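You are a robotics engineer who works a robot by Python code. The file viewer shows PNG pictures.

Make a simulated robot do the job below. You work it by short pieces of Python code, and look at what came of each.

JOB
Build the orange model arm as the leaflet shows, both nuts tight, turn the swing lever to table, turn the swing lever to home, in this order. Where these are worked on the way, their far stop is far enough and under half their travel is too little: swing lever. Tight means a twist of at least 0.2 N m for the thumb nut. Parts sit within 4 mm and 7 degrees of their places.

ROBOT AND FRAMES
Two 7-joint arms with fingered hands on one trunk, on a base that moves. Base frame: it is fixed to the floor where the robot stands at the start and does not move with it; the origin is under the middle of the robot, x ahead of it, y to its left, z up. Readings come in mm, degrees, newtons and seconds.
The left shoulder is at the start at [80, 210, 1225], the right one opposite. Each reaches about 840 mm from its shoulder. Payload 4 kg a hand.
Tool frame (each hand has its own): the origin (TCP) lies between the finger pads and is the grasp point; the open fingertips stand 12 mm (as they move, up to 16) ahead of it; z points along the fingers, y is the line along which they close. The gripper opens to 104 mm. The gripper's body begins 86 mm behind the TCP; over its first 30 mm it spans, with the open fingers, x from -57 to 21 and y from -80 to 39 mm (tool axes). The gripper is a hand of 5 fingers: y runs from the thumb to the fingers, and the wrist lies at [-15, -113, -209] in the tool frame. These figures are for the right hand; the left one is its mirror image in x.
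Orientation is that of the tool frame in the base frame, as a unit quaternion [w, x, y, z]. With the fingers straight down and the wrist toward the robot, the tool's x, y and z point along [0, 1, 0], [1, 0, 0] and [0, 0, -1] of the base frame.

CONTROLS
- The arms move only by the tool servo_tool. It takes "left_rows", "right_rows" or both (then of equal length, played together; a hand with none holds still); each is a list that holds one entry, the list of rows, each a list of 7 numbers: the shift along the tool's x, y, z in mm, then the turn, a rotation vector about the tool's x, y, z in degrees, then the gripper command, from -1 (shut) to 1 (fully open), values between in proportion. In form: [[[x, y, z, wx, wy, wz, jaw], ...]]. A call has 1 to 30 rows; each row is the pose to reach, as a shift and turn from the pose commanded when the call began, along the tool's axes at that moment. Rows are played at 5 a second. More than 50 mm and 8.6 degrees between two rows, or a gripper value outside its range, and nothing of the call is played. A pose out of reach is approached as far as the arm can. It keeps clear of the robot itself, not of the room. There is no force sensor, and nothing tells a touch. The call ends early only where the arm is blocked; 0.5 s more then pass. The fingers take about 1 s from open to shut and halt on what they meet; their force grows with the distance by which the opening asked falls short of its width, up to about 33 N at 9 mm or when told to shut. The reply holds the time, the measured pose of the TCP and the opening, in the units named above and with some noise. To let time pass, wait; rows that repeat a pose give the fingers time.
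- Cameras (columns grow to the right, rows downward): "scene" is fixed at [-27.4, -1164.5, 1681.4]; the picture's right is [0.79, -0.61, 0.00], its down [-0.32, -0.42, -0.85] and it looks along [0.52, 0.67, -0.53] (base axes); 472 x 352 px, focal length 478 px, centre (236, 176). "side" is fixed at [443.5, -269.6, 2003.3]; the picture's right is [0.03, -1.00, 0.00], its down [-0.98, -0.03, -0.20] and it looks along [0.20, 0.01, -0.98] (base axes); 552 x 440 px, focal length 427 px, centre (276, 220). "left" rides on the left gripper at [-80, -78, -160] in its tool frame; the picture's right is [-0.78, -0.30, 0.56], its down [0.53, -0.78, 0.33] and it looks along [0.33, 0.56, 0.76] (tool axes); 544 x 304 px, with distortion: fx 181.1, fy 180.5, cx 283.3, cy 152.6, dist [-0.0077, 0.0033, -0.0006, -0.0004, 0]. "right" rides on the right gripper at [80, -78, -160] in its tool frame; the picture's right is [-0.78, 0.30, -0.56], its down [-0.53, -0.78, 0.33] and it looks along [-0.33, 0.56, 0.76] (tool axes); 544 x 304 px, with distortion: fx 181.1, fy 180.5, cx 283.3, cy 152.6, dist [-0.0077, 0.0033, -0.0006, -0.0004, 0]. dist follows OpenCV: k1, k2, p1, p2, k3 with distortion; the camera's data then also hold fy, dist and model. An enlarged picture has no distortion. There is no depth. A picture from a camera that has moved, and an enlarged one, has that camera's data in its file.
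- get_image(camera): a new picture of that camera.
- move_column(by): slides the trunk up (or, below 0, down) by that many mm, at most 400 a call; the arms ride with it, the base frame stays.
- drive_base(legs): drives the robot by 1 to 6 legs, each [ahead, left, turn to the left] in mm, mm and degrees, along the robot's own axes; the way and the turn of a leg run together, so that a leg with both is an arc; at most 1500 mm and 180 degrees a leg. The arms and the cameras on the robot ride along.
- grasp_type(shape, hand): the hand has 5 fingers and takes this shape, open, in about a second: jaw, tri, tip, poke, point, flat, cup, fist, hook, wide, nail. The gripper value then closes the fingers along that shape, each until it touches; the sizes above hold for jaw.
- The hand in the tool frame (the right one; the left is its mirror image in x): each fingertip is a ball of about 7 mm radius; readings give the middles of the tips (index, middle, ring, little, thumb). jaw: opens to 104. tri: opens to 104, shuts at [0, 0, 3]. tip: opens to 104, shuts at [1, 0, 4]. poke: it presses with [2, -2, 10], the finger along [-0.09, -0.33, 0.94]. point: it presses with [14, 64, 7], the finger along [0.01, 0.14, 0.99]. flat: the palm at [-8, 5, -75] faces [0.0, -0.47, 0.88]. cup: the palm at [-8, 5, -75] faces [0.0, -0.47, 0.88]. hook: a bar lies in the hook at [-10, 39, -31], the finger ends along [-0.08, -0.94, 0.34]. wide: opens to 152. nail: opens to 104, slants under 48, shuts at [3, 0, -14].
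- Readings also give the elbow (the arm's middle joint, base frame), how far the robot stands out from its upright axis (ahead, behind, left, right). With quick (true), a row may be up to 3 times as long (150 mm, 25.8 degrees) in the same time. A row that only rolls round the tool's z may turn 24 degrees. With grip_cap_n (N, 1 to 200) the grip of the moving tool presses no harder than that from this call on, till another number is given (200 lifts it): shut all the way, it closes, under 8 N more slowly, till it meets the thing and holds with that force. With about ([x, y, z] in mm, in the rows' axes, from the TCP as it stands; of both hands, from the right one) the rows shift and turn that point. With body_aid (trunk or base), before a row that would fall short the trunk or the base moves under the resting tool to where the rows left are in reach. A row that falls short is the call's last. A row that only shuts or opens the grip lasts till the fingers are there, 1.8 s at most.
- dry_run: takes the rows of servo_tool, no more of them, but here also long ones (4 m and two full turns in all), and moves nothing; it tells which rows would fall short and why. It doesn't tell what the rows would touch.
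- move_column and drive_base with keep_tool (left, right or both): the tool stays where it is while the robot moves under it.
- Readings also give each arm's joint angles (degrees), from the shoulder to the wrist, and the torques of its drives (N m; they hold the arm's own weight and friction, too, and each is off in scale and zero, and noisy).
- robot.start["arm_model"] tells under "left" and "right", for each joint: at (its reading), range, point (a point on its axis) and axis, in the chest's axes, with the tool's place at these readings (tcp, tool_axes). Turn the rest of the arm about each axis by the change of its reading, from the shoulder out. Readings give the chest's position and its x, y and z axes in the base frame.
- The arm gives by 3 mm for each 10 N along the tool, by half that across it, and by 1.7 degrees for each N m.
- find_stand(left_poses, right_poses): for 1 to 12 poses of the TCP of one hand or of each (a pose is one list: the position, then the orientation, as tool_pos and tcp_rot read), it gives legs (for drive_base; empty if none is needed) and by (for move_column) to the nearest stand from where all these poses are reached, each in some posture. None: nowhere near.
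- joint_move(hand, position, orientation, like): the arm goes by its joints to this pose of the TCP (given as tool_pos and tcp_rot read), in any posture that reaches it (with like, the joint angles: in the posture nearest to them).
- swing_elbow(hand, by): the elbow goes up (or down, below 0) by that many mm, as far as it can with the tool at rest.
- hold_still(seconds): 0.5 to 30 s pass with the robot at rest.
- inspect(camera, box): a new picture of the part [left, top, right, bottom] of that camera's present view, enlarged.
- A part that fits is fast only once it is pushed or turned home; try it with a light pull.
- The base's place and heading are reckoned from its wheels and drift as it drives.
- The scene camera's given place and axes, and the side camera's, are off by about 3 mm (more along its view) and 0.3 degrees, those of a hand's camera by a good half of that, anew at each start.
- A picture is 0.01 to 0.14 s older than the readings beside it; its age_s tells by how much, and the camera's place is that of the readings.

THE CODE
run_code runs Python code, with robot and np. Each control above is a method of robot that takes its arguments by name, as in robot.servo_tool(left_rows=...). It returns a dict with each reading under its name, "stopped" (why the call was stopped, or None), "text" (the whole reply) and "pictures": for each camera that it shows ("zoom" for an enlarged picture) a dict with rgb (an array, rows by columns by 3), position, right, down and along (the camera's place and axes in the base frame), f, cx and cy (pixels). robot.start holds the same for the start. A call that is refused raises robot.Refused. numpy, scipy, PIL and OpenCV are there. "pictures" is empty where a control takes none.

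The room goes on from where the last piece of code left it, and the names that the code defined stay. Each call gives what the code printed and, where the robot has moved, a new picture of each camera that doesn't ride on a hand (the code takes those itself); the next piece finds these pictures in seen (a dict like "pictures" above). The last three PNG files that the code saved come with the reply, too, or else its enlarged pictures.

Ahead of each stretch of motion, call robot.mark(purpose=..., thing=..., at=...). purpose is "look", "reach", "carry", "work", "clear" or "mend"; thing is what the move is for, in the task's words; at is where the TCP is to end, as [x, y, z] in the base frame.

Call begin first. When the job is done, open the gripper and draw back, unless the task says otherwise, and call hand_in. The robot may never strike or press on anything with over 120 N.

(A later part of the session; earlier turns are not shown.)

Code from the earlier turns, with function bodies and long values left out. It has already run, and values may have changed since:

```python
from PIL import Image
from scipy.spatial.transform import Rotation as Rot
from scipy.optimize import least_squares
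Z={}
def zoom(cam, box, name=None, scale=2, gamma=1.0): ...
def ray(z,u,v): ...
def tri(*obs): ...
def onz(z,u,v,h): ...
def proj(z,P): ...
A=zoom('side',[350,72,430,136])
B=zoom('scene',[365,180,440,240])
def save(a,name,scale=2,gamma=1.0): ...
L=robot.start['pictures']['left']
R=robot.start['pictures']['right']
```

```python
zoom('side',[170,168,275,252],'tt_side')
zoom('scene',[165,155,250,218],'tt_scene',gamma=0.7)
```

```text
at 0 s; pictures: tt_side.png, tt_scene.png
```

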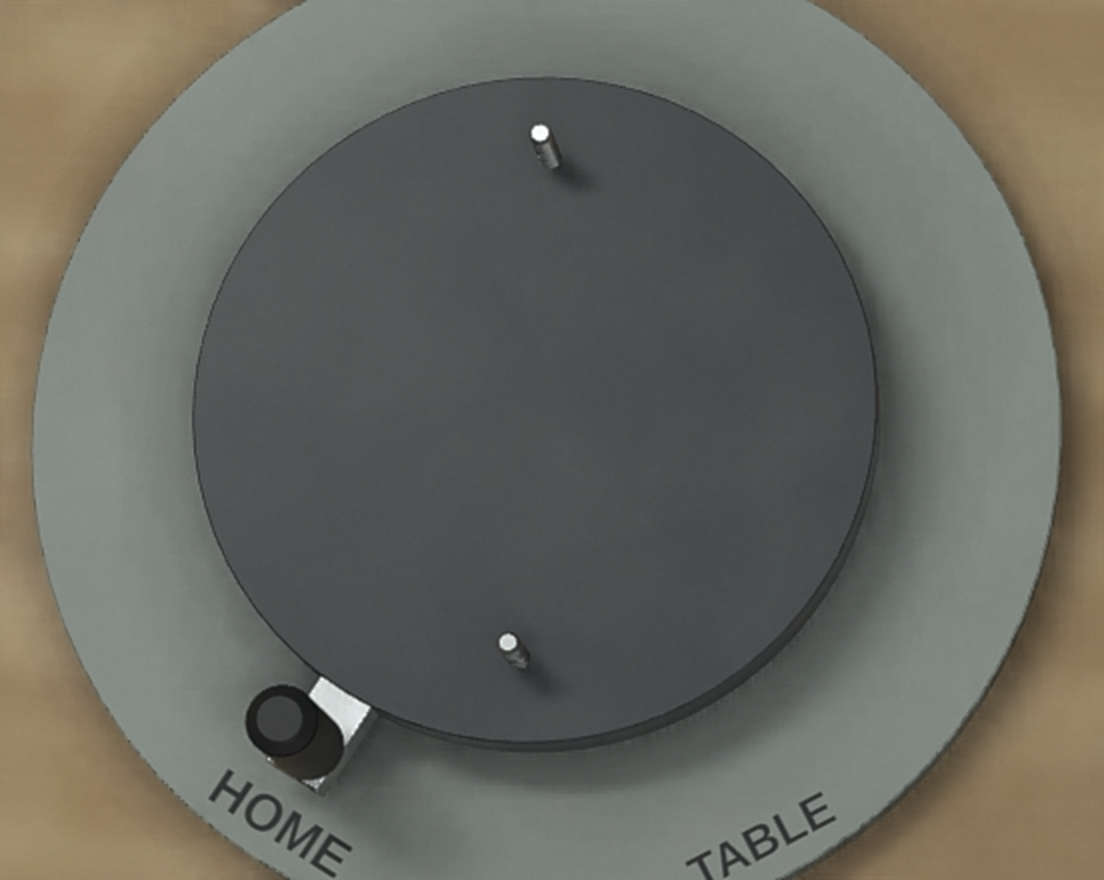

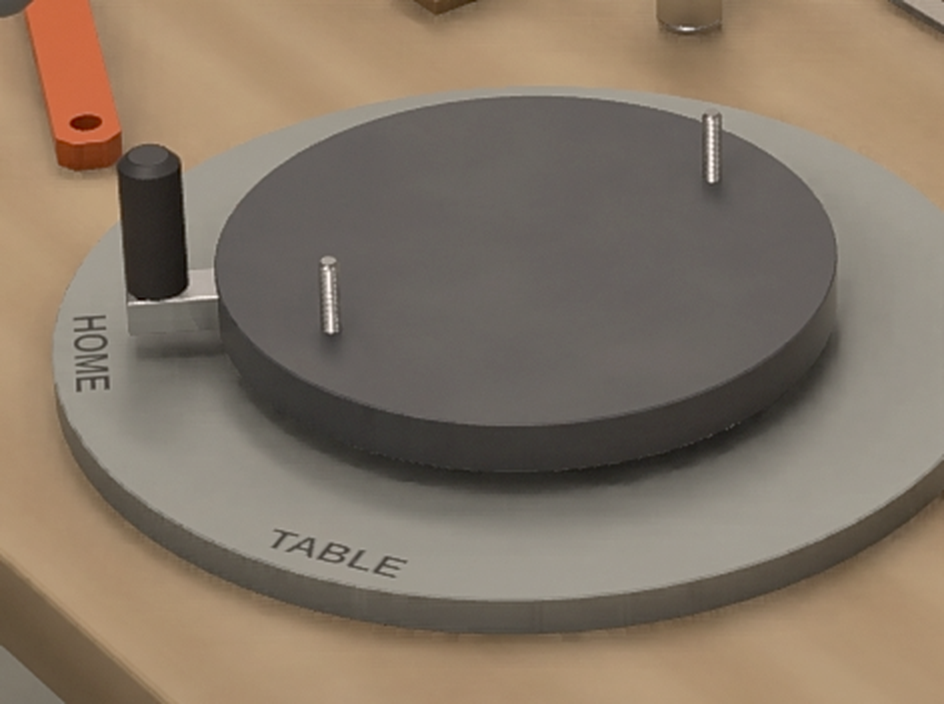

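```python
zoom('side',[80,135,195,227],'pin_side')
zoom('scene',[160,110,240,170],'pin_scene',gamma=0.7)
zoom('scene',[125,140,195,192],'lj_scene',gamma=0.7)
```

```text
at 0 s; pictures: pin_side.png, pin_scene.png, lj_scene.png
```

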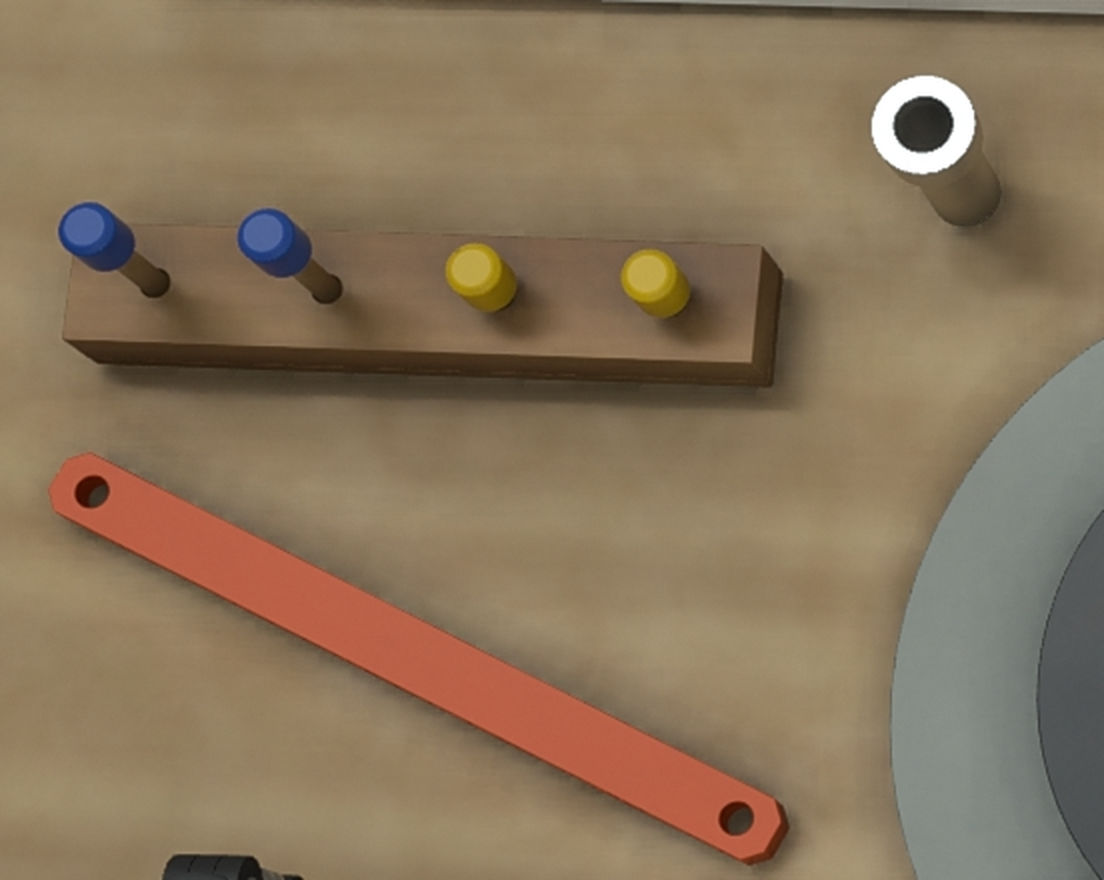

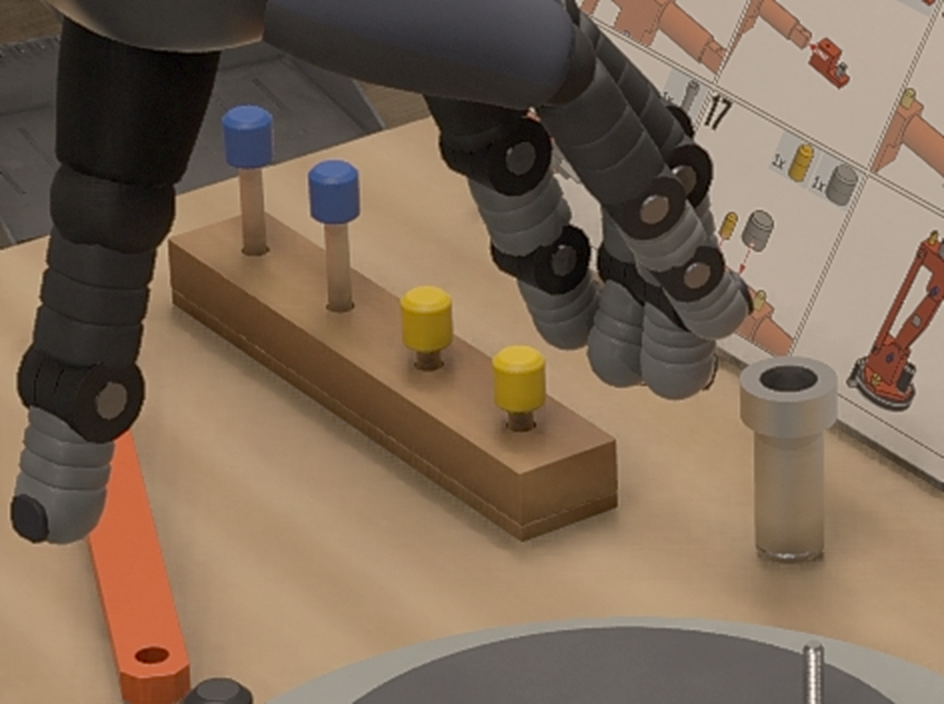

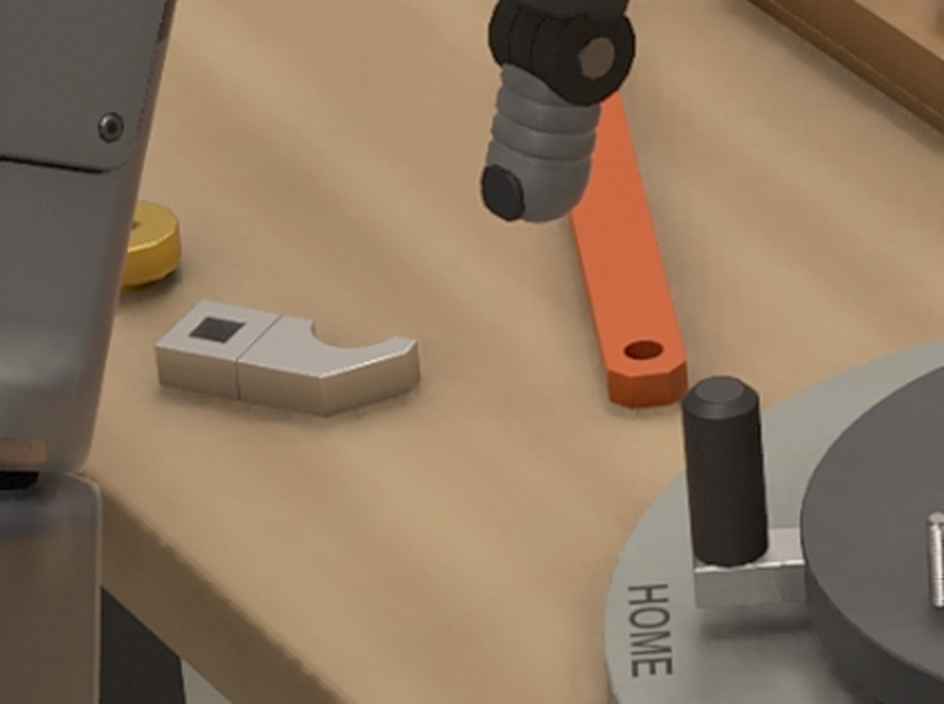

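```python
zoom('side',[350,188,452,270],'head_side')
zoom('side',[312,120,444,225],'a2_side')
zoom('scene',[300,188,420,278],'a2_scene',gamma=0.7)
```

```text
at 0 s; pictures: head_side.png, a2_side.png, a2_scene.png
```

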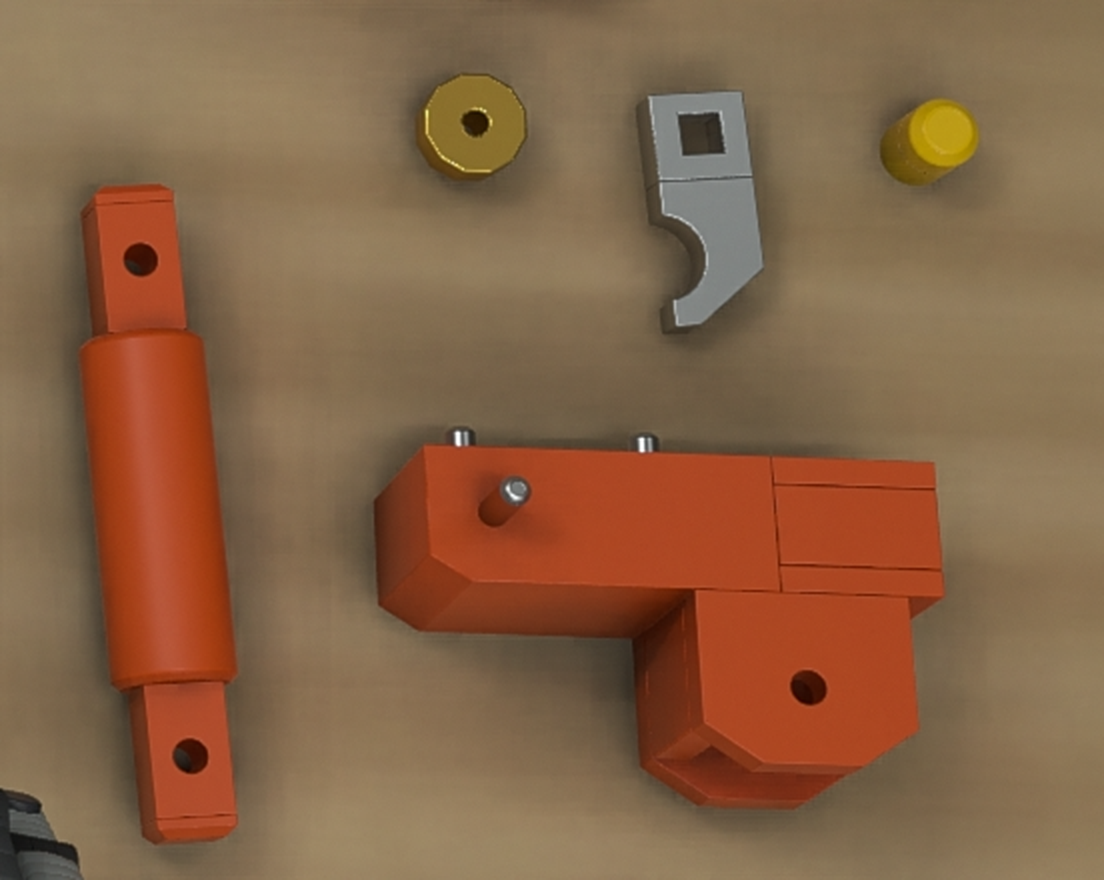

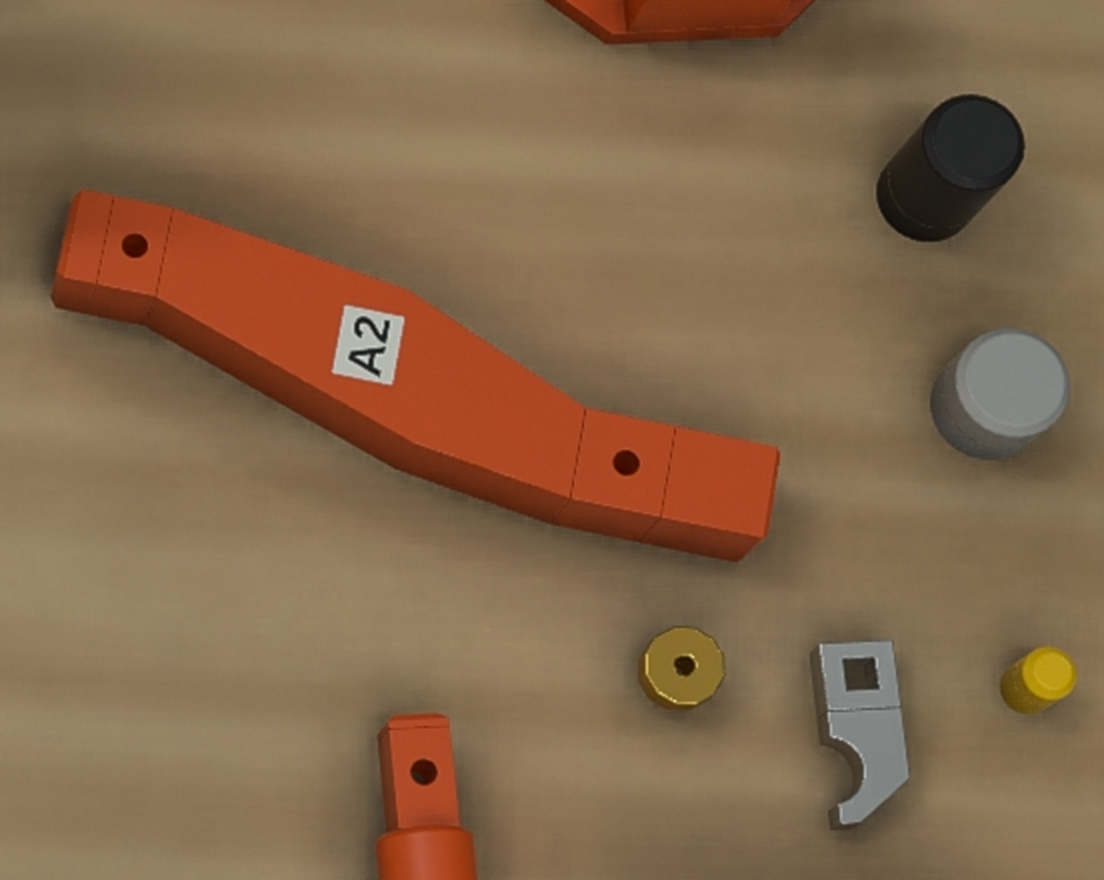

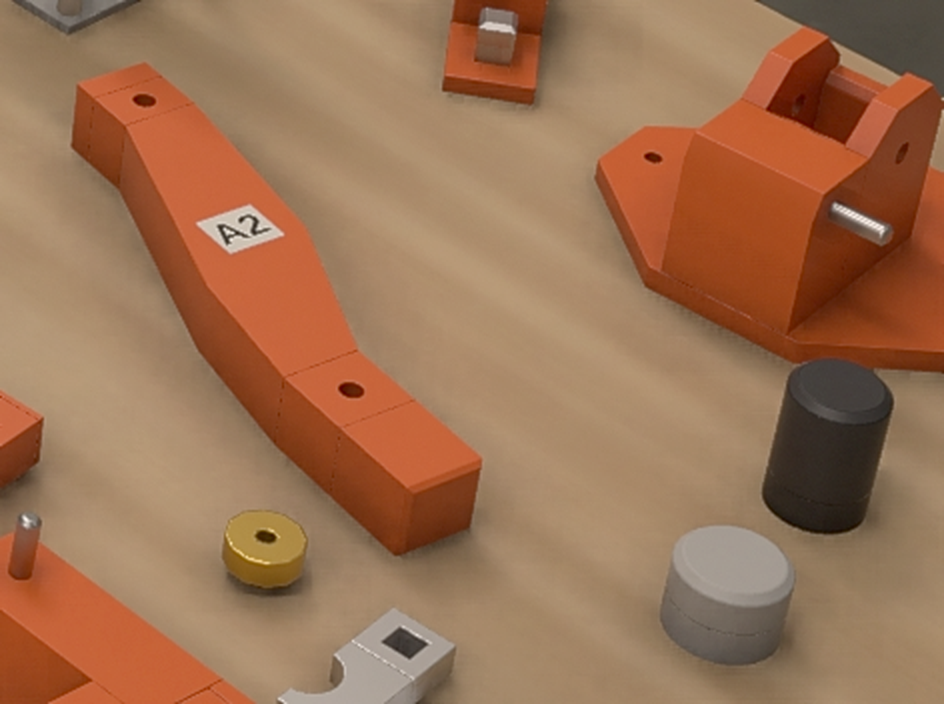

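```python
Z['head_scene']=zoom('scene',[275,245,365,315])
Z['st_scene']=zoom('scene',[270,115,380,200]); Z['st_side']=zoom('side',[245,60,355,145]); Z['all_scene']=zoom('scene',[240,160,440,320])
zoom('left',[245,35,445,215],'L0',gamma=0.8)
zoom('right',[60,0,260,130],'R0',gamma=0.8)
zoom('right',[220,10,350,210],'R1',gamma=0.8)
```

```text
at 0 s; pictures: L0.png, R0.png, R1.png
```

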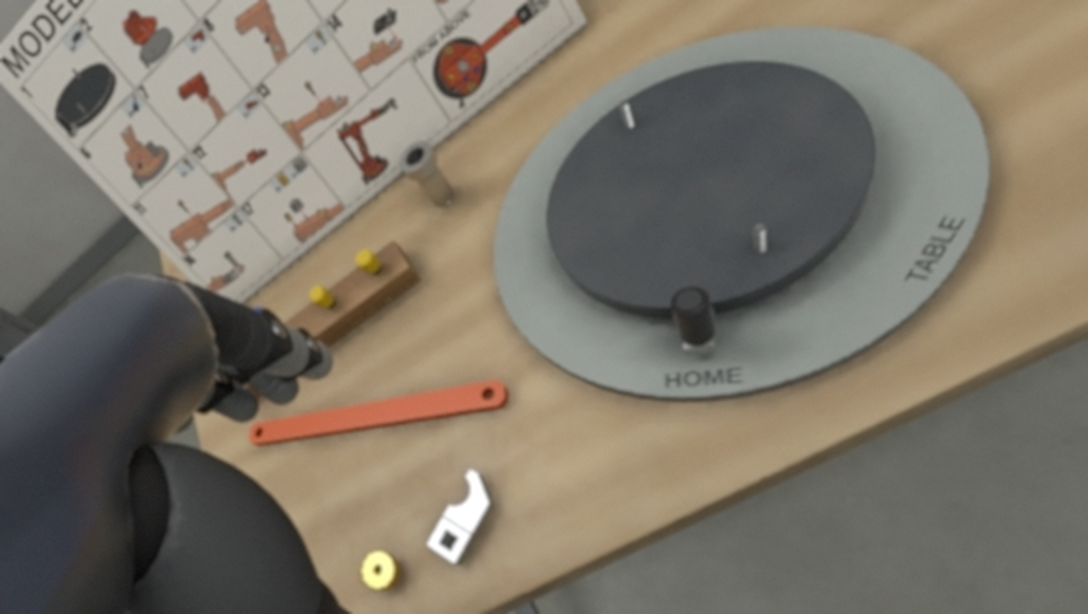

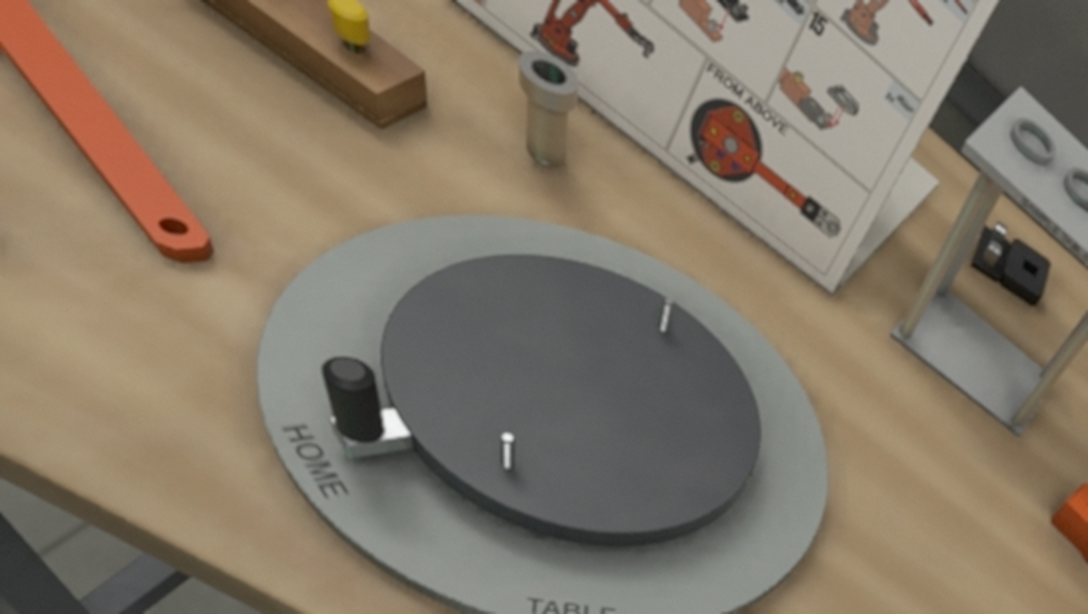

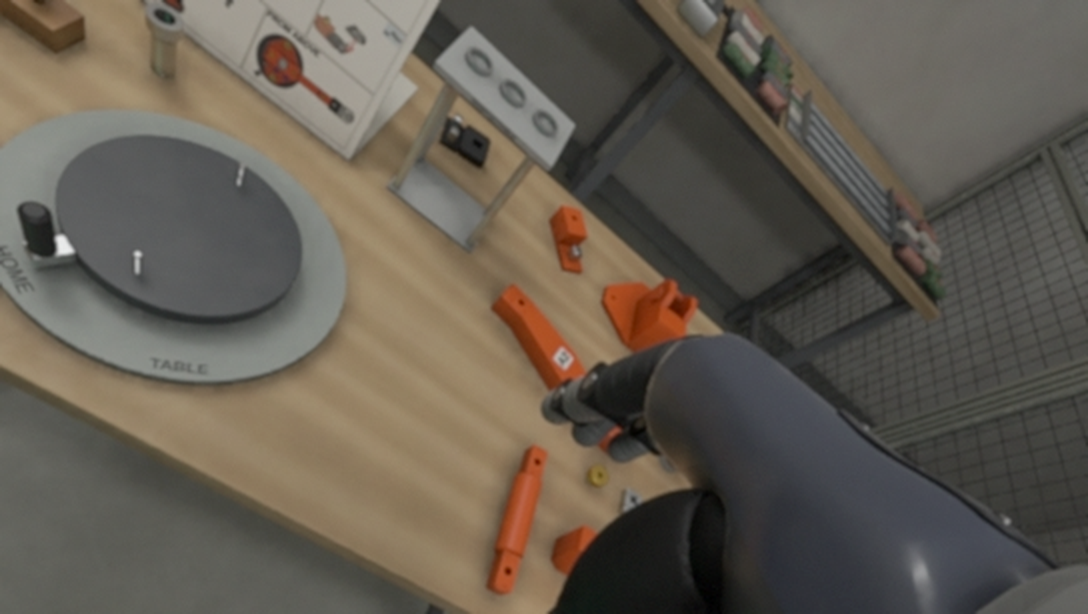

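```python
OBS={
'studN':[('tt_side',508,642),('tt_scene',329,260),('R0',508,437)],
'studF':[('tt_side',540,132),('tt_scene',711,112),('L0',626,104),('R0',669,301)],
'lever':[('tt_side',280,718),('tt_scene',149,156),('R0',349,370),('L0',690,299)],
'linkR':[('pin_side',736,818),('lj_scene',644,349),('L0',488,394),('R0',173,226)],
'linkL':[('pin_side',92,491),('L0',258,433)],
'tube':[('pin_side',924,124),('pin_scene',788,376),('L0',415,156),('R0',548,72)],
'b1':[('pin_side',86,229),('pin_scene',247,115)],
'b2':[('pin_side',265,235),('pin_scene',333,170)],
'y1':[('pin_side',473,270),('pin_scene',426,296)],
'y2':[('pin_side',648,276),('pin_scene',518,356)],
'blkNR':[('pin_side',752,362),('pin_scene',521,473),('R0',378,95)],
'blkFR':[('pin_side',762,246),('pin_scene',616,440),('R0',425,72)],
'blkNRb':[('pin_side',772,386),('pin_scene',524,541),('R0',383,127)],
'stNL':[('st_side',65,537),('st_scene',117,127),('R1',434,64)],
'stFL':[('st_side',81,208),('st_scene',286,64),('R1',471,27)],
'stFR':[('st_side',633,226),('st_scene',555,195),('R1',574,124)],
'stNR':[('st_side',626,556),('st_scene',383,266),('R1',549,166)],
'wristH':[('st_side',890,261),('st_scene',802,538),('R1',569,220)],
'a2T':[('a2_side',134,245),('a2_scene',144,100),('R1',516,300)],
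'a2B':[('a2_side',626,462),('a2_scene',351,390)],
'nutR':[('head_side',476,122),('head_scene',609,116),('R1',599,475)],
'faF':[('head_side',141,259),('all_scene',287,362),('R1',537,462)],
'faN':[('head_side',190,755),('all_scene',139,461),('R1',508,571)],
'headH':[('head_side',809,687),('head_scene',397,402)],
'headC':[('head_side',943,596),('head_scene',586,453)],
'baseL':[('base_side',287,456),('base_scene',245,329)],
'baseR':[('base_side',909,426),('base_scene',732,569)],
'jawL':[('b',740,285),('lj_scene',217,329),('L0',449,540)],
'jawR':[('head_side',701,134),('head_scene',788,252)],
}
Z['b_keep']=Z['b']; OBS['jawL'][0]=('b_keep',740,285)
EQ=[('studN','studF'),('linkR','linkL'),('b1','b2'),('y1','y2'),('stNL','stFR'),('stNR','stFL'),('a2T','a2B'),('faF','faN'),('baseL','baseR'),('jawL','jawR')]
cams=['side','scene','left','right']
def corrcam(z,c):
    # c: 3 shift (camera axes), 3 rotation (deg, camera axes)
    M=np.array([z['right'],z['down'],z['along']]).T
    U,S,Vt=np.linalg.svd(M); M=U@Vt
    M2=M@Rot.from_rotvec(np.radians(c[3:])).as_matrix()
    o=dict(z); o['position']=np.array(z['position'])+M@c[:3]; o['right'],o['down'],o['along']=M2.T
    return o
names=list(OBS)
P0=np.array([tri(*[(Z[n],u,v) for n,u,v in OBS[k]])[0] for k in names])
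SIG={'side':[3,3,5,.3,.3,.3],'scene':[3,3,5,.3,.3,.3],'left':[2,2,2.5,.25,.25,.25],'right':[2,2,2.5,.25,.25,.25]}
def res(x):
    C={c:x[6*i:6*i+6] for i,c in enumerate(cams)}; P=x[24:].reshape(-1,3); r=[]
    zz={n:corrcam(Z[n],C[Z[n]['cam']]) for n in set(o[0] for k in names for o in OBS[k])}
    for k,p in zip(names,P):
        for n,u,v in OBS[k]: r+=list((proj(zz[n],p)-[u,v])/1.3)
    for c in cams: r+=list(C[c]/np.array(SIG[c]))
    for a,b in EQ: r.append((P[names.index(a),2]-P[names.index(b),2])/0.1)
    return np.array(r)
s=least_squares(res,np.r_[np.zeros(24),P0.ravel()],loss='soft_l1')
CAL={c:s.x[6*i:6*i+6] for i,c in enumerate(cams)}; PT={k:p for k,p in zip(names,s.x[24:].reshape(-1,3))}
print(CAL); r=res(s.x); print(np.sqrt(np.mean(r**2)), np.abs(r).max())
for k,p0 in zip(names,P0): print(k,PT[k],PT[k]-p0)
cov=np.linalg.inv(s.jac.T@s.jac); print(np.sqrt(np.diag(cov))[:30])
Image.new('RGB',(8,8)).save('n.png')
```

```text
{'side': array([ 1.05, -1.3 ,  0.22,  0.08,  0.16,  0.01]), 'scene': array([ 0.83, -0.09,  3.44,  0.12,  0.24, -0.01]), 'left': array([-0.47,  0.82,  0.98, -0.04,  0.1 , -0.16]), 'right': array([ 0.56,  0.98, -1.32, -0.04, -0.01,  0.1 ])}
0.5404290295810796 3.1827208699516736
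studN [ 637.71 -117.26  908.85] [ 2.51 -3.08  2.16]
studF [ 769.35 -117.81  908.85] [ 4.19 -1.16 -1.33]
lever [613.94 -65.33 926.38] [ 2.83 -1.28 -0.46]
linkR [665.04  58.82 861.  ] [ 2.6  -1.7   0.33]
linkL [755.71 253.71 861.  ] [ 5.31  2.02 -9.74]
tube [857.08   9.03 909.84] [ 4.71 -0.73 -1.83]
b1 [814.27 235.94 922.54] [ 3.1  -7.91  5.27]
b2 [814.03 186.03 922.54] [ 2.96 -7.7   5.47]
y1 [813.75 136.08 898.7 ] [ 3.08 -7.2   5.25]
y2 [813.48  86.32 898.7 ] [ 2.96 -6.97  5.37]
blkNR [796.47  61.63 874.81] [ 2.61 -3.73  2.6 ]
blkFR [831.74  62.01 874.24] [ 2.74 -3.58  2.28]
blkNRb [796.8   62.03 851.51] [ 2.48 -3.61  1.92]
stNL [ 916.47 -197.84 1017.44] [ 3.43 -2.91  1.51]
stFL [1005.56 -198.09 1017.64] [ 4.27 -2.43 -0.05]
stFR [1005.11 -337.   1017.45] [ 3.99 -3.18 -0.44]
stNR [ 915.73 -336.68 1017.64] [ 3.13 -3.49  1.06]
wristH [1072.15 -419.44  884.49] [ 1.9  -4.59  4.8 ]
a2T [ 878.19 -404.92  880.45] [ 1.23 -5.23  3.51]
a2B [ 807.95 -567.01  880.45] [ 2.18 -3.73  4.94]
nutR [ 743.7  -588.89  865.86] [ 2.21 -2.88  1.8 ]
faF [ 702.8  -500.74  875.8 ] [ 2.57 -2.64  1.19]
faN [ 577.55 -511.63  875.8 ] [ 2.44 -2.31  1.46]
headH [ 594.92 -654.03  907.73] [ 2.52 -3.06  4.91]
headC [ 618.82 -688.65  904.59] [ 2.39 -2.95  4.97]
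baseL [1024.42 -530.07  860.4 ] [ 1.86 -4.19  4.98]
baseR [1035.45 -661.37  860.39] [ 1.4  -3.75  5.41]
jawL [584.34 130.1  862.88] [ 2.9  -3.31  2.17]
jawR [ 743.35 -647.59  862.88] [ 2.15 -3.35  5.2 ]
[2.15 2.48 3.1  0.15 0.11 0.12 2.46 2.37 4.74 0.1  0.11 0.1  1.77 1.85 2.12 0.2  0.22 0.19 1.64 1.7  1.92 0.15 0.14 0.13 2.22 1.89 2.88 2.62 2.01 2.88]
at 0 s; pictures: n.png
```

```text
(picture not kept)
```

```python
def fix(z):
    if not z.get('fixed'):
        o=corrcam(z,CAL[z['cam']]); z.update(o); z['fixed']=True
    return z
for k in Z: fix(Z[k])
def zoom(cam, box, name=None, scale=2, gamma=0.75):
    r=robot.inspect(camera=cam, box=[int(round(b)) for b in box]) 
    z=r['pictures']['zoom']; z['cam']=cam; z['s']=scale; fix(z)
    if name:
        save(z['rgb'],name,scale,gamma); Z[name]=z
    return z
def T(*o):
    x,e=tri(*[(Z[o[i]],o[i+1],o[i+2]) for i in range(0,len(o),3)]); return x,e
def H(n,u,v,h): return onz(Z[n],u,v,h)
def nopic(): Image.new('RGB',(4,4)).save('n.png')
# base part local frame: origin between holes, X = model forward (toward motor peg), Y left
o=(PT['baseL']+PT['baseR'])/2; Yb=PT['baseL']-PT['baseR']; Yb[2]=0; print(np.linalg.norm(Yb)); Yb/=np.linalg.norm(Yb); Xb=np.cross(Yb,[0,0,1.])
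print(o,Xb,np.degrees(np.arctan2(Xb[1],Xb[0])))
def loc(p): q=p-o; return np.array([q@Xb,q@Yb,p[2]-851])
for nm,a,b in [('top rear L',(584,569),(309,290)),('top rear R',(836,556),(502,386)),('flat fwd L',(569,430),(379,244)),('flat fwd R',(821,417),(568,331)),
 ('cheekL top rear out',(580,328),(420,172)),('cheekL top rear in',(627,326),(453,187)),('cheekL top fwd out',(568,218),(472,132)),('cheekR top rear out',(831,318),(614,257)),('cheekR top fwd out',(821,208),(666,220)),('cheekR top fwd in',(773,210),(628,204)),
 ('peg tip',(921,529),(596,445)),('rear foot L',(511,708),(258,500)),('plate rear L',(483,713),(241,491)),('plate R rear',(983,493),(755,626)),('plate R fwd',(967,354),(819,570)),('inner hole?',(742,320),(619,323))]:
    x,e=T('base_side',*a,'base_scene',*b); print(nm,loc(x),e)
# hole on right cheek outer
def onplane(z,u,v,p0,n):
    p,d=ray(z,u,v); return p+d*((p0-p)@n)/(d@n)
print('hole out R',loc(onplane(Z['base_scene'],619,323,o-25*Yb,Yb)))
print('hole in R',loc(onplane(Z['base_side'],742,320,o-15.4*Yb,Yb)))
print('hole in L',loc(onplane(Z['base_scene'],464,248,o+15.4*Yb,Yb)))
print('motor peg',[loc(H('base_side',588,186,h)) for h in (868,872,876)])
print('slot fwd',[loc(H('base_side',680,226,h)) for h in (915,920)],[loc(H('base_side',680,196,h)) for h in (915,920)],'slot rear',loc(H('base_side',690,395,917)),loc(H('base_side',690,420,921)))
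print('plate',[loc(H('base_side',u,v,860.4)) for u,v in [(463,135),(667,127),(216,394),(229,530),(768,702)]])
print('stud base',T('tt_side',519,663,'tt_scene',332,331),T('tt_side',551,162,'tt_scene',712,180))
print('lever base',T('tt_side',310,746,'tt_scene',158,283))
nopic()
```

```text
131.76938481197868
[1029.93 -595.72  860.4 ] [ 1.    0.08 -0.  ] 4.80027043585542
top rear L [-55.92  24.98  69.24] [0.42, 0.42]
top rear R [-55.57 -25.52  68.45] [0.2, 0.2]
flat fwd L [-25.72  24.57  68.4 ] [0.34, 0.34]
flat fwd R [-26.44 -25.38  69.76] [0.05, 0.05]
cheekL top rear out [-11.26  24.82  82.47] [0.02, 0.02]
cheekL top rear in [-11.68  15.74  82.94] [0.12, 0.12]
cheekL top fwd out [12.01 24.95 83.35] [0.02, 0.02]
cheekR top rear out [-11.63 -25.22  83.33] [0.57, 0.57]
cheekR top fwd out [ 11.82 -25.73  83.25] [0.23, 0.23]
cheekR top fwd in [ 11.88 -16.13  83.02] [0.1, 0.1]
peg tip [-46.5  -46.53  58.74] [0.19, 0.19]
rear foot L [-59.09  24.77   9.53] [0.12, 0.12]
plate rear L [-59.09  30.06   8.96] [0.54, 0.54]
plate R rear [-15.44 -80.02   8.71] [0.17, 0.17]
plate R fwd [ 15.74 -79.99   8.87] [0.34, 0.34]
inner hole? [  6.84 -20.51  51.93] [2.87, 2.87]
hole out R [  1.82 -25.    58.17]
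hole in R [  0.21 -15.4   60.02]
hole in L [ 0.53 15.4  59.72]
motor peg [array([54.35, -1.64, 17.  ]), array([52.2 , -0.32, 21.  ]), array([50.05,  1.  , 25.  ])]
slot fwd [array([19.35, -3.77, 64.  ]), array([16.71, -2.04, 69.  ])] [array([25.93, -4.5 , 64.  ]), array([23.26, -2.77, 69.  ])] slot rear [-18.54  -1.01  66.  ] [-25.89   0.96  70.  ]
plate [array([71.59, 21.2 ,  9.4 ]), array([ 71.21, -22.44,   9.4 ]), array([14.83, 79.42,  9.4 ]), array([-16.08,  79.61,   9.4 ]), array([-60.37, -29.09,   9.4 ])]
stud base (array([ 636.79, -117.47,  886.21]), [0.54, 0.54]) (array([ 768.62, -118.1 ,  886.24]), [0.3, 0.3])
lever base (array([613.64, -65.49, 885.04]), [0.07, 0.07])
at 0 s; pictures: none, as the robot has not moved
```

```python
import time
TZ=851.0
def frame2(o,X):
    X=np.array([X[0],X[1],0.]);X/=np.linalg.norm(X);Y=np.cross([0,0,1.],X)
    return lambda p: np.array([(p-o)@X,(p-o)@Y,p[2]-TZ])
# A2
h=880.5
pa=[H('a2_side',u,v,h) for u,v in [(585,408),(571,497),(676,428),(661,517),(777,449),(762,536),(174,209),(158,296),(113,197),(97,284),(82,191),(66,278),(415,294),(415,441)]]
d=(pa[0]-pa[4])+(pa[1]-pa[5])+(pa[10]-pa[6])+(pa[11]-pa[7]); print('A2 up dir',np.degrees(np.arctan2(d[1],d[0])))
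f=frame2(H('a2_side',626,462,h),d)
print([f(p)[:2] for p in pa], 'top hole',f(H('a2_side',134,245,h)))
print('A2 bottom', T('a2_side',737,561,'a2_scene',399,555), H('a2_side',626,462,h),H('a2_side',134,245,h))
# head
h=905
print('head',T('head_side',934,463,'head_scene',685,400),T('head_side',943,596,'head_scene',586,453),T('head_side',918,732,'head_scene',453,486),T('head_side',703,722,'head_scene',287,353),T('head_side',431,555,'head_scene',214,144))
print('head peg',T('head_side',516,490,'head_scene',305,94),T('head_side',495,510,'head_scene',294,165))
ph=[H('head_side',u,v,905) for u,v in [(425,446),(934,463),(943,596),(473,581)]]
d=ph[1]-ph[0]+ph[2]-ph[3]; print('head X dir',np.degrees(np.arctan2(d[1],d[0])))
f=frame2(H('head_side',809,687,908),d)
print([f(p) for p in ph],[f(H('head_side',u,v,908)) for u,v in [(695,591),(909,598),(918,732),(863,767),(762,765),(703,722)]])
print('peg',f(T('head_side',516,490,'head_scene',305,94)[0]),'cap pegs',[f(H('head_side',u,v,880)) for u,v in [(461,427),(644,433)]])
# forearm
print('forearm',[H('head_side',u,v,876) for u,v in [(141,259),(190,755),(134,186),(197,828),(146,331),(184,683),(95,205),(174,201)]],[H('head_side',u,v,865.5) for u,v in [(92,490),(218,490)]])
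# caps
print('motor',T('a2_side',974,138,'a2_scene',839,387),'gray',T('a2_side',1013,381,'a2_scene',733,561),'yellow',T('head_side',946,128,'all_scene',608,530))
print('dia motor',np.linalg.norm(H('a2_side',923,143,903)-H('a2_side',1025,143,903)),'gray',np.linalg.norm(H('a2_side',954,384,879)-H('a2_side',1070,384,879)),'yel',np.linalg.norm(H('head_side',909,133,875)-H('head_side',979,133,875)),'nut',np.linalg.norm(H('head_side',423,122,864)-H('head_side',528,122,864)))
print('nutL',H('L0',378,569,865))
print('wrist',T('st_side',903,184,'st_scene',851,521),T('st_side',805,244,'st_scene',758,509),T('st_side',887,361,'st_scene',750,572),T('st_side',994,304,'st_scene',845,583),T('st_side',961,514,'st_scene',731,688),T('st_side',1058,453,'st_scene',829,696),T('st_side',983,400,'st_scene',790,620))
print('block hole',T('st_scene',505,405,'R0',1031,268))
print('leaflet', T('R1',348,158,'st_scene',33,460))
nopic()
```

```text
A2 up dir 79.63062313542325
[array([ 16.17, -15.48]), array([15.72, 15.63]), array([-14.23, -15.01]), array([-14.21,  16.14]), array([-47.84, -14.89]), array([-47.54,  15.55]), array([161.35, -55.07]), array([160.91, -23.94]), array([182.02, -54.93]), array([181.47, -23.79]), array([192.53, -54.83]), array([191.93, -23.67]), array([ 77.72, -42.64]), array([69.  ,  7.54])] top hole [172.02 -39.81  29.5 ]
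A2 bottom (array([ 784.53, -611.67,  851.17]), [0.55, 0.55]) [ 808.01 -567.08  880.5 ] [ 878.13 -405.03  880.5 ]
head (array([ 651.96, -689.1 ,  900.98]), [0.07, 0.07]) (array([ 618.79, -688.65,  904.6 ]), [0.21, 0.21]) (array([ 585.1 , -679.8 ,  908.46]), [0.36, 0.36]) (array([ 585.8 , -628.2 ,  908.23]), [0.21, 0.21]) (array([ 624.91, -564.67,  904.49]), [0.12, 0.12])
head peg (array([ 638.06, -580.15,  923.77]), [0.03, 0.03]) (array([ 636.44, -580.7 ,  902.96]), [0.25, 0.25])
head X dir -90.10439249478752
[array([-90.47,  56.5 ,  54.  ]), array([33.56, 56.4 , 54.  ]), array([34.36, 23.69, 54.  ]), array([-79.5,  23.6,  54. ])] [array([-26.71,  22.45,  57.  ]), array([24.97, 22.46, 57.  ]), array([ 25.8 , -10.02,  57.  ]), array([ 12.25, -18.89,  57.  ]), array([-11.97, -19.21,  57.  ]), array([-25.8 ,  -9.31,  57.  ])]
peg [-73.89  43.    72.77] cap pegs [array([-74.72,  66.34,  29.  ]), array([-29.07,  66.33,  29.  ])]
forearm [array([ 702.79, -500.69,  876.  ]), array([ 577.63, -511.58,  876.  ]), array([ 721.68, -499.1 ,  876.  ]), array([ 559.66, -513.1 ,  876.  ]), array([ 684.27, -501.77,  876.  ]), array([ 595.47, -510.31,  876.  ]), array([ 716.43, -489.18,  876.  ]), array([ 718.1 , -509.18,  876.  ])] [array([ 645.11, -489.9 ,  865.5 ]), array([ 646.1 , -521.67,  865.5 ])]
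motor (array([ 916.62, -678.8 ,  899.23]), [0.36, 0.36]) gray (array([ 841.08, -696.61,  877.44]), [0.03, 0.03]) yellow (array([ 743.54, -706.17,  872.98]), [0.7, 0.7])
dia motor 33.49196569683541 gray 38.373052798960465 yel 17.80998115750625 nut 26.972975769323174
nutL [590.21 186.57 865.  ]
wrist (array([1096.31, -423.13,  884.72]), [0.13, 0.13]) (array([1076.73, -395.11,  883.99]), [0.22, 0.22]) (array([1043.17, -419.24,  880.77]), [0.02, 0.02]) (array([1059.94, -449.21,  884.44]), [0.16, 0.16]) (array([1008.55, -443.77,  856.3 ]), [0.42, 0.42]) (array([1027.71, -471.82,  859.45]), [0.46, 0.46]) (array([1033.34, -446.87,  877.78]), [0.24, 0.24])
block hole (array([1084.59, -261.08,  865.42]), [0.18, 0.18])
leaflet (array([ 920.01, -158.36,  852.1 ]), [1.03, 1.03])
at 0 s; pictures: none, as the robot has not moved
```

```python
AM=robot.start['arm_model']
def rotm(a,t):
    K=np.array([[0,-a[2],a[1]],[a[2],0,-a[0]],[-a[1],a[0],0]])
    t=np.asarray(t)[...,None,None]
    return np.eye(3)+np.sin(t)*K+(1-np.cos(t))*(K@K)
class Arm:
    def __init__(s,h):
        m=AM[h]; s.h=h; s.q0=np.radians(m['at']); s.rng=np.radians(m['range']); s.p=np.array(m['point']); s.a=np.array(m['axis']); s.a/=np.linalg.norm(s.a,axis=1)[:,None]
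        s.tcp=np.array(m['tcp']); M=np.array(m['tool_axes']).T; U,S,Vt=np.linalg.svd(M); s.R=U@Vt
    def fk(s,q):
        q=np.atleast_2d(q); n=len(q); R=np.tile(np.eye(3),(n,1,1)); t=np.zeros((n,3)); A=[];P=[]
        for i in range(7):
            A.append(R@s.a[i]); P.append(R@s.p[i]+t)
            Ri=rotm(s.a[i],q[:,i]-s.q0[i]); ti=s.p[i]-Ri@s.p[i]
            t=t+np.einsum('nij,nj->ni',R,ti); R=R@Ri
        return R@s.tcp+t, R@s.R, np.stack(A,1), np.stack(P,1)
    def ik(s,p,Rt,q,it=40,margin=0.0):
        q=np.array(q,float); lo=s.rng[:,0]+margin; hi=s.rng[:,1]-margin
        for k in range(it):
            x,R,A,P=s.fk(q)
            ew=Rot.from_matrix(Rt@R.transpose(0,2,1)).as_rotvec()
            e=np.c_[(p-x)/300,ew]
            J=np.concatenate([np.cross(A,x[:,None]-P)/300,A],2).transpose(0,2,1)
            for rep in range(2):
                dq=np.einsum('nji,nj->ni',J,np.linalg.solve(J@J.transpose(0,2,1)+1e-3*np.eye(6),e[...,None])[...,0])
                blk=((q<=lo+1e-6)&(dq<0))|((q>=hi-1e-6)&(dq>0))
                if rep==0: J=J*(~blk)[:,None,:]
            m=np.abs(dq).max(1,keepdims=True); dq*=np.minimum(1,0.5/(m+1e-9))
            q=np.clip(q+dq,lo,hi)
        x,R,A,P=s.fk(q)
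        return q,np.linalg.norm(p-x,axis=1),np.degrees(Rot.from_matrix(Rt@R.transpose(0,2,1)).magnitude()),P
ARM={h:Arm(h) for h in ('left','right')}
for h in ARM:
    a=ARM[h]; x,R,A,P=a.fk(np.zeros(7)); print(h,x,'\n',R[0],'\n',A[0],'\n',P[0])
def Rdown(yaw,pitch=0,roll=0):
    # pitch>0: fingers tip from straight down toward tool +y (away from the wrist)
    R0=np.array([[0,1,0],[1,0,0],[0,0,-1.]]).T
    return Rot.from_euler('z',yaw,degrees=True).as_matrix()@R0@Rot.from_euler('x',-pitch,degrees=True).as_matrix()@Rot.from_euler('y',roll,degrees=True).as_matrix()
print(Rdown(0,90))
zoom('scene',[0,0,472,352],'full',gamma=0.5); zoom('side',[0,150,400,440],'full2',gamma=0.6)
```

```text
left [[  43.7   195.49 -835.46]] 
 [[ 0.   0.8 -0.6]
 [ 1.  -0.  -0. ]
 [-0.  -0.6 -0.8]] 
 [[-0.  0.  1.]
 [-0. -1.  0.]
 [-0.  0.  1.]
 [-0. -1.  0.]
 [-0.  0.  1.]
 [-0. -1.  0.]
 [-0.  0.  1.]] 
 [[  76.5   211.6    70.  ]
 [  76.7   211.51    0.  ]
 [  76.97  211.47  -90.  ]
 [  57.54  211.13 -300.03]
 [  77.85  211.05 -395.98]
 [  78.34  210.77 -600.  ]
 [  78.5   210.67 -670.08]]
right [[  43.62 -194.53 -834.84]] 
 [[ 0.   0.8 -0.6]
 [ 1.  -0.  -0. ]
 [-0.  -0.6 -0.8]] 
 [[ 0. -0. -1.]
 [ 0. -1.  0.]
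 [ 0. -0. -1.]
 [-0. -1.  0.]
 [ 0. -0. -1.]
 [-0. -1.  0.]
 [ 0. -0. -1.]] 
 [[  76.5  -208.4    70.6 ]
 [  76.7  -208.49    0.6 ]
 [  76.89 -208.58  -89.34]
 [  57.49 -208.86 -299.49]
 [  77.75 -208.95 -395.4 ]
 [  78.27 -209.15 -599.42]
 [  78.42 -209.28 -669.36]]
[[ 0.  0.  1.]
 [ 1.  0.  0.]
 [ 0.  1. -0.]]
at 0 s; pictures: full.png, full2.png
```

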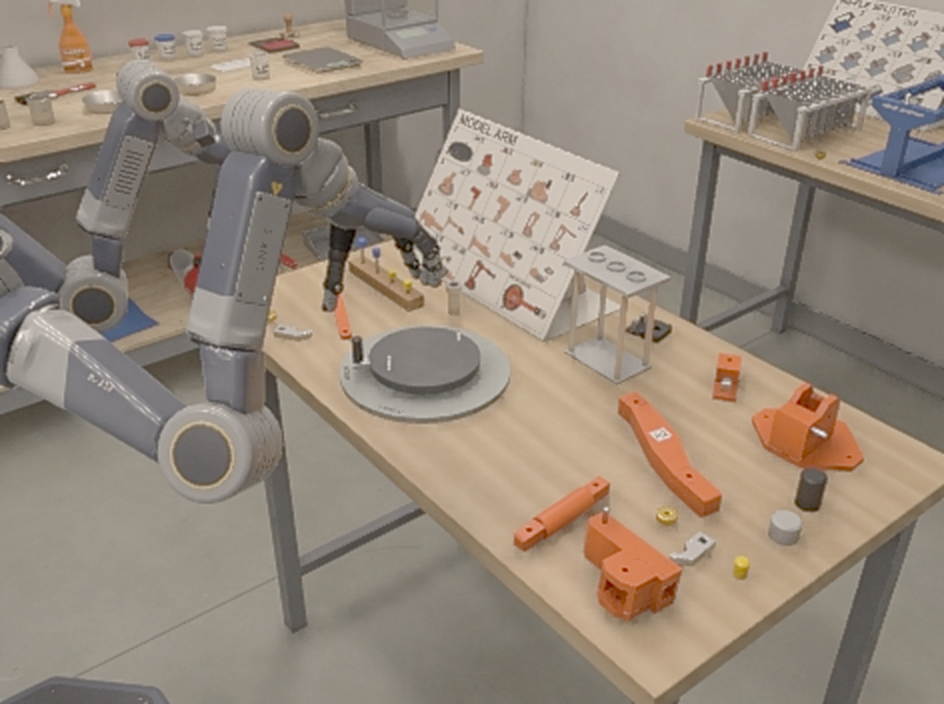

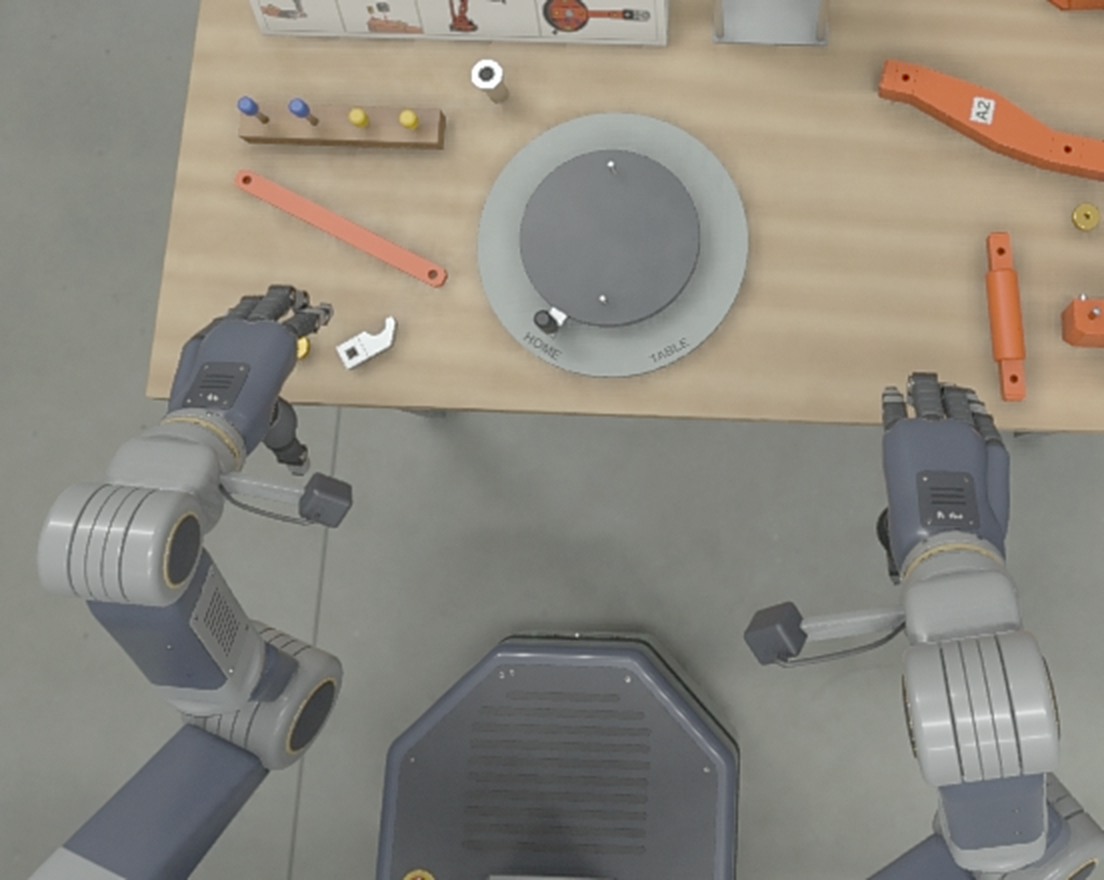

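```python
rs=np.random.RandomState(0)
def chest(st):
    x,y,hd,zc=st; Rz=Rot.from_euler('z',hd,degrees=True).as_matrix()
    return np.array([x,y,zc])+Rz@np.array([3.5,-1.2,0]),Rz
def reach(h,p,R,st,n=12,margin=5,full=False):
    c,Rz=chest(st); a=ARM[h]
    pc=Rz.T@(np.array(p,float)-c); Rc=Rz.T@R
    w=pc+Rc@np.array([-15 if h=='right' else 15,-113,-209]); d=np.linalg.norm(w-a.p[1])
    if d>595 or d<190: return None
    q=a.rng[:,0]+(a.rng[:,1]-a.rng[:,0])*(0.15+0.7*rs.rand(n,7)); q[:,1]=np.radians(10+70*rs.rand(n)); q[:,2]*=0.5; q[:,0]*=0.6
    q,e,er,P=a.ik(pc,Rc,q,it=25,margin=np.radians(margin))
    el=P[:,3]@Rz.T+c
    sg=1 if h=='left' else -1
    ok=(e<1)&(er<0.5)&((el[:,2]>960)|(el[:,0]<460))&(sg*P[:,3,1]>120)
    if not ok.any(): return None
    m=np.degrees(np.minimum(q-a.rng[:,0],a.rng[:,1]-q)).min(1); m[~ok]=-1; i=m.argmax()
    return (np.degrees(q[i]),el[i],m[i],d) if not full else (np.degrees(q[ok]),el[ok])
def Rfrom(y,z):
    y=np.array(y,float);z=np.array(z,float);z/=np.linalg.norm(z);y=y-z*(y@z);y/=np.linalg.norm(y);return np.array([np.cross(y,z),y,z]).T
POSES={
'basePickX':('right',[1015,-597,900],Rdown(5)),
'basePlaceX':('right',[703,-102,945],Rdown(-90)),
'basePickY':('right',[1010,-597,895],Rdown(95)),
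'basePlaceY':('right',[703,-98,935],Rdown(0)),
'nutRpick':('right',[744,-589,860],Rdown(30)),
'nutFar+60':('right',[769,-118,905],Rdown(60)),
'nutFar+120':('right',[769,-118,905],Rdown(120)),
'nutNear-60':('right',[637,-118,905],Rdown(-60)),
'nutNear-120':('right',[637,-118,905],Rdown(-120)),
'motorPick':('right',[917,-679,890],Rdown(0)),
'a2pick':('right',[840,-490,868],Rdown(-10)),
'a2place':('right',[703,-135,1040],Rfrom([0,-1,0],[1,0,0])),
'headpick':('right',[635,-620,885],Rdown(0)),
'headplace':('right',[703,-120,1160],Rfrom([0,0,1],[1,0,0])),
'headplace2':('right',[703,-157,1130],Rfrom([0,-1,0],[1,0,0])),
'fapick':('right',[640,-506,868],Rdown(-85)),
'fapick2':('right',[640,-506,868],Rdown(95)),
'faplace':('right',[703,-250,1160],Rdown(0)),
'wristpick':('right',[1070,-420,870],Rdown(-55)),
'blockpick':('right',[1085,-261,860],Rdown(10)),
'jawRpick':('right',[735,-648,858],Rdown(-88)),
'jawRpick2':('right',[735,-648,858],Rdown(92)),
'jawplace':('right',[703,-400,1165],Rdown(0)),
}
t0=time.time()
for st in [(0,0,0,1225),(200,-200,0,1225),(250,-200,0,1300),(300,-250,0,1300),(150,-200,0,1400),(300,-200,0,1400)]:
    print(st,[k for k,(h,p,R) in POSES.items() if reach(h,p,R,st) is None])
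print(time.time()-t0)
for i in range(4):
    r=robot.get_image(camera='right'); print(r['pictures']['right']['position'], r.keys())
nopic()
```

```text
(0, 0, 0, 1225) ['basePickX', 'basePlaceX', 'basePickY', 'nutRpick', 'nutFar+60', 'nutFar+120', 'nutNear-120', 'motorPick', 'a2pick', 'headpick', 'fapick2', 'wristpick', 'blockpick', 'jawRpick', 'jawRpick2']
(200, -200, 0, 1225) ['basePickX', 'basePlaceX', 'basePickY', 'nutFar+120', 'nutNear-60', 'nutNear-120', 'motorPick', 'a2place', 'headplace2', 'wristpick', 'blockpick', 'jawRpick2']
(250, -200, 0, 1300) ['basePickX', 'basePlaceX', 'basePickY', 'nutNear-60', 'nutNear-120', 'a2place', 'headplace2', 'wristpick', 'blockpick', 'jawRpick2']
(300, -250, 0, 1300) ['basePlaceX', 'basePickY', 'nutNear-60', 'nutNear-120', 'a2place', 'headplace2', 'wristpick', 'blockpick']
(150, -200, 0, 1400) ['basePickX', 'basePlaceX', 'basePickY', 'nutFar+60', 'nutFar+120', 'nutNear-60', 'nutNear-120', 'motorPick', 'a2pick', 'a2place', 'headplace2', 'wristpick', 'blockpick', 'jawRpick', 'jawRpick2']
(300, -200, 0, 1400) ['basePickX', 'basePlaceX', 'basePickY', 'nutNear-60', 'nutNear-120', 'a2place', 'wristpick', 'blockpick', 'jawRpick2']
2.200910806655884
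[ 390.  -285.9 1346.3] dict_keys(['stopped', 'text', 'taken', 'pictures'])
[ 390.  -285.9 1346.3] dict_keys(['stopped', 'text', 'taken', 'pictures'])
[ 390.  -285.9 1346.3] dict_keys(['stopped', 'text', 'taken', 'pictures'])
[ 390.  -285.9 1346.3] dict_keys(['stopped', 'text', 'taken', 'pictures'])
at 0 s; pictures: none, as the robot has not moved
```

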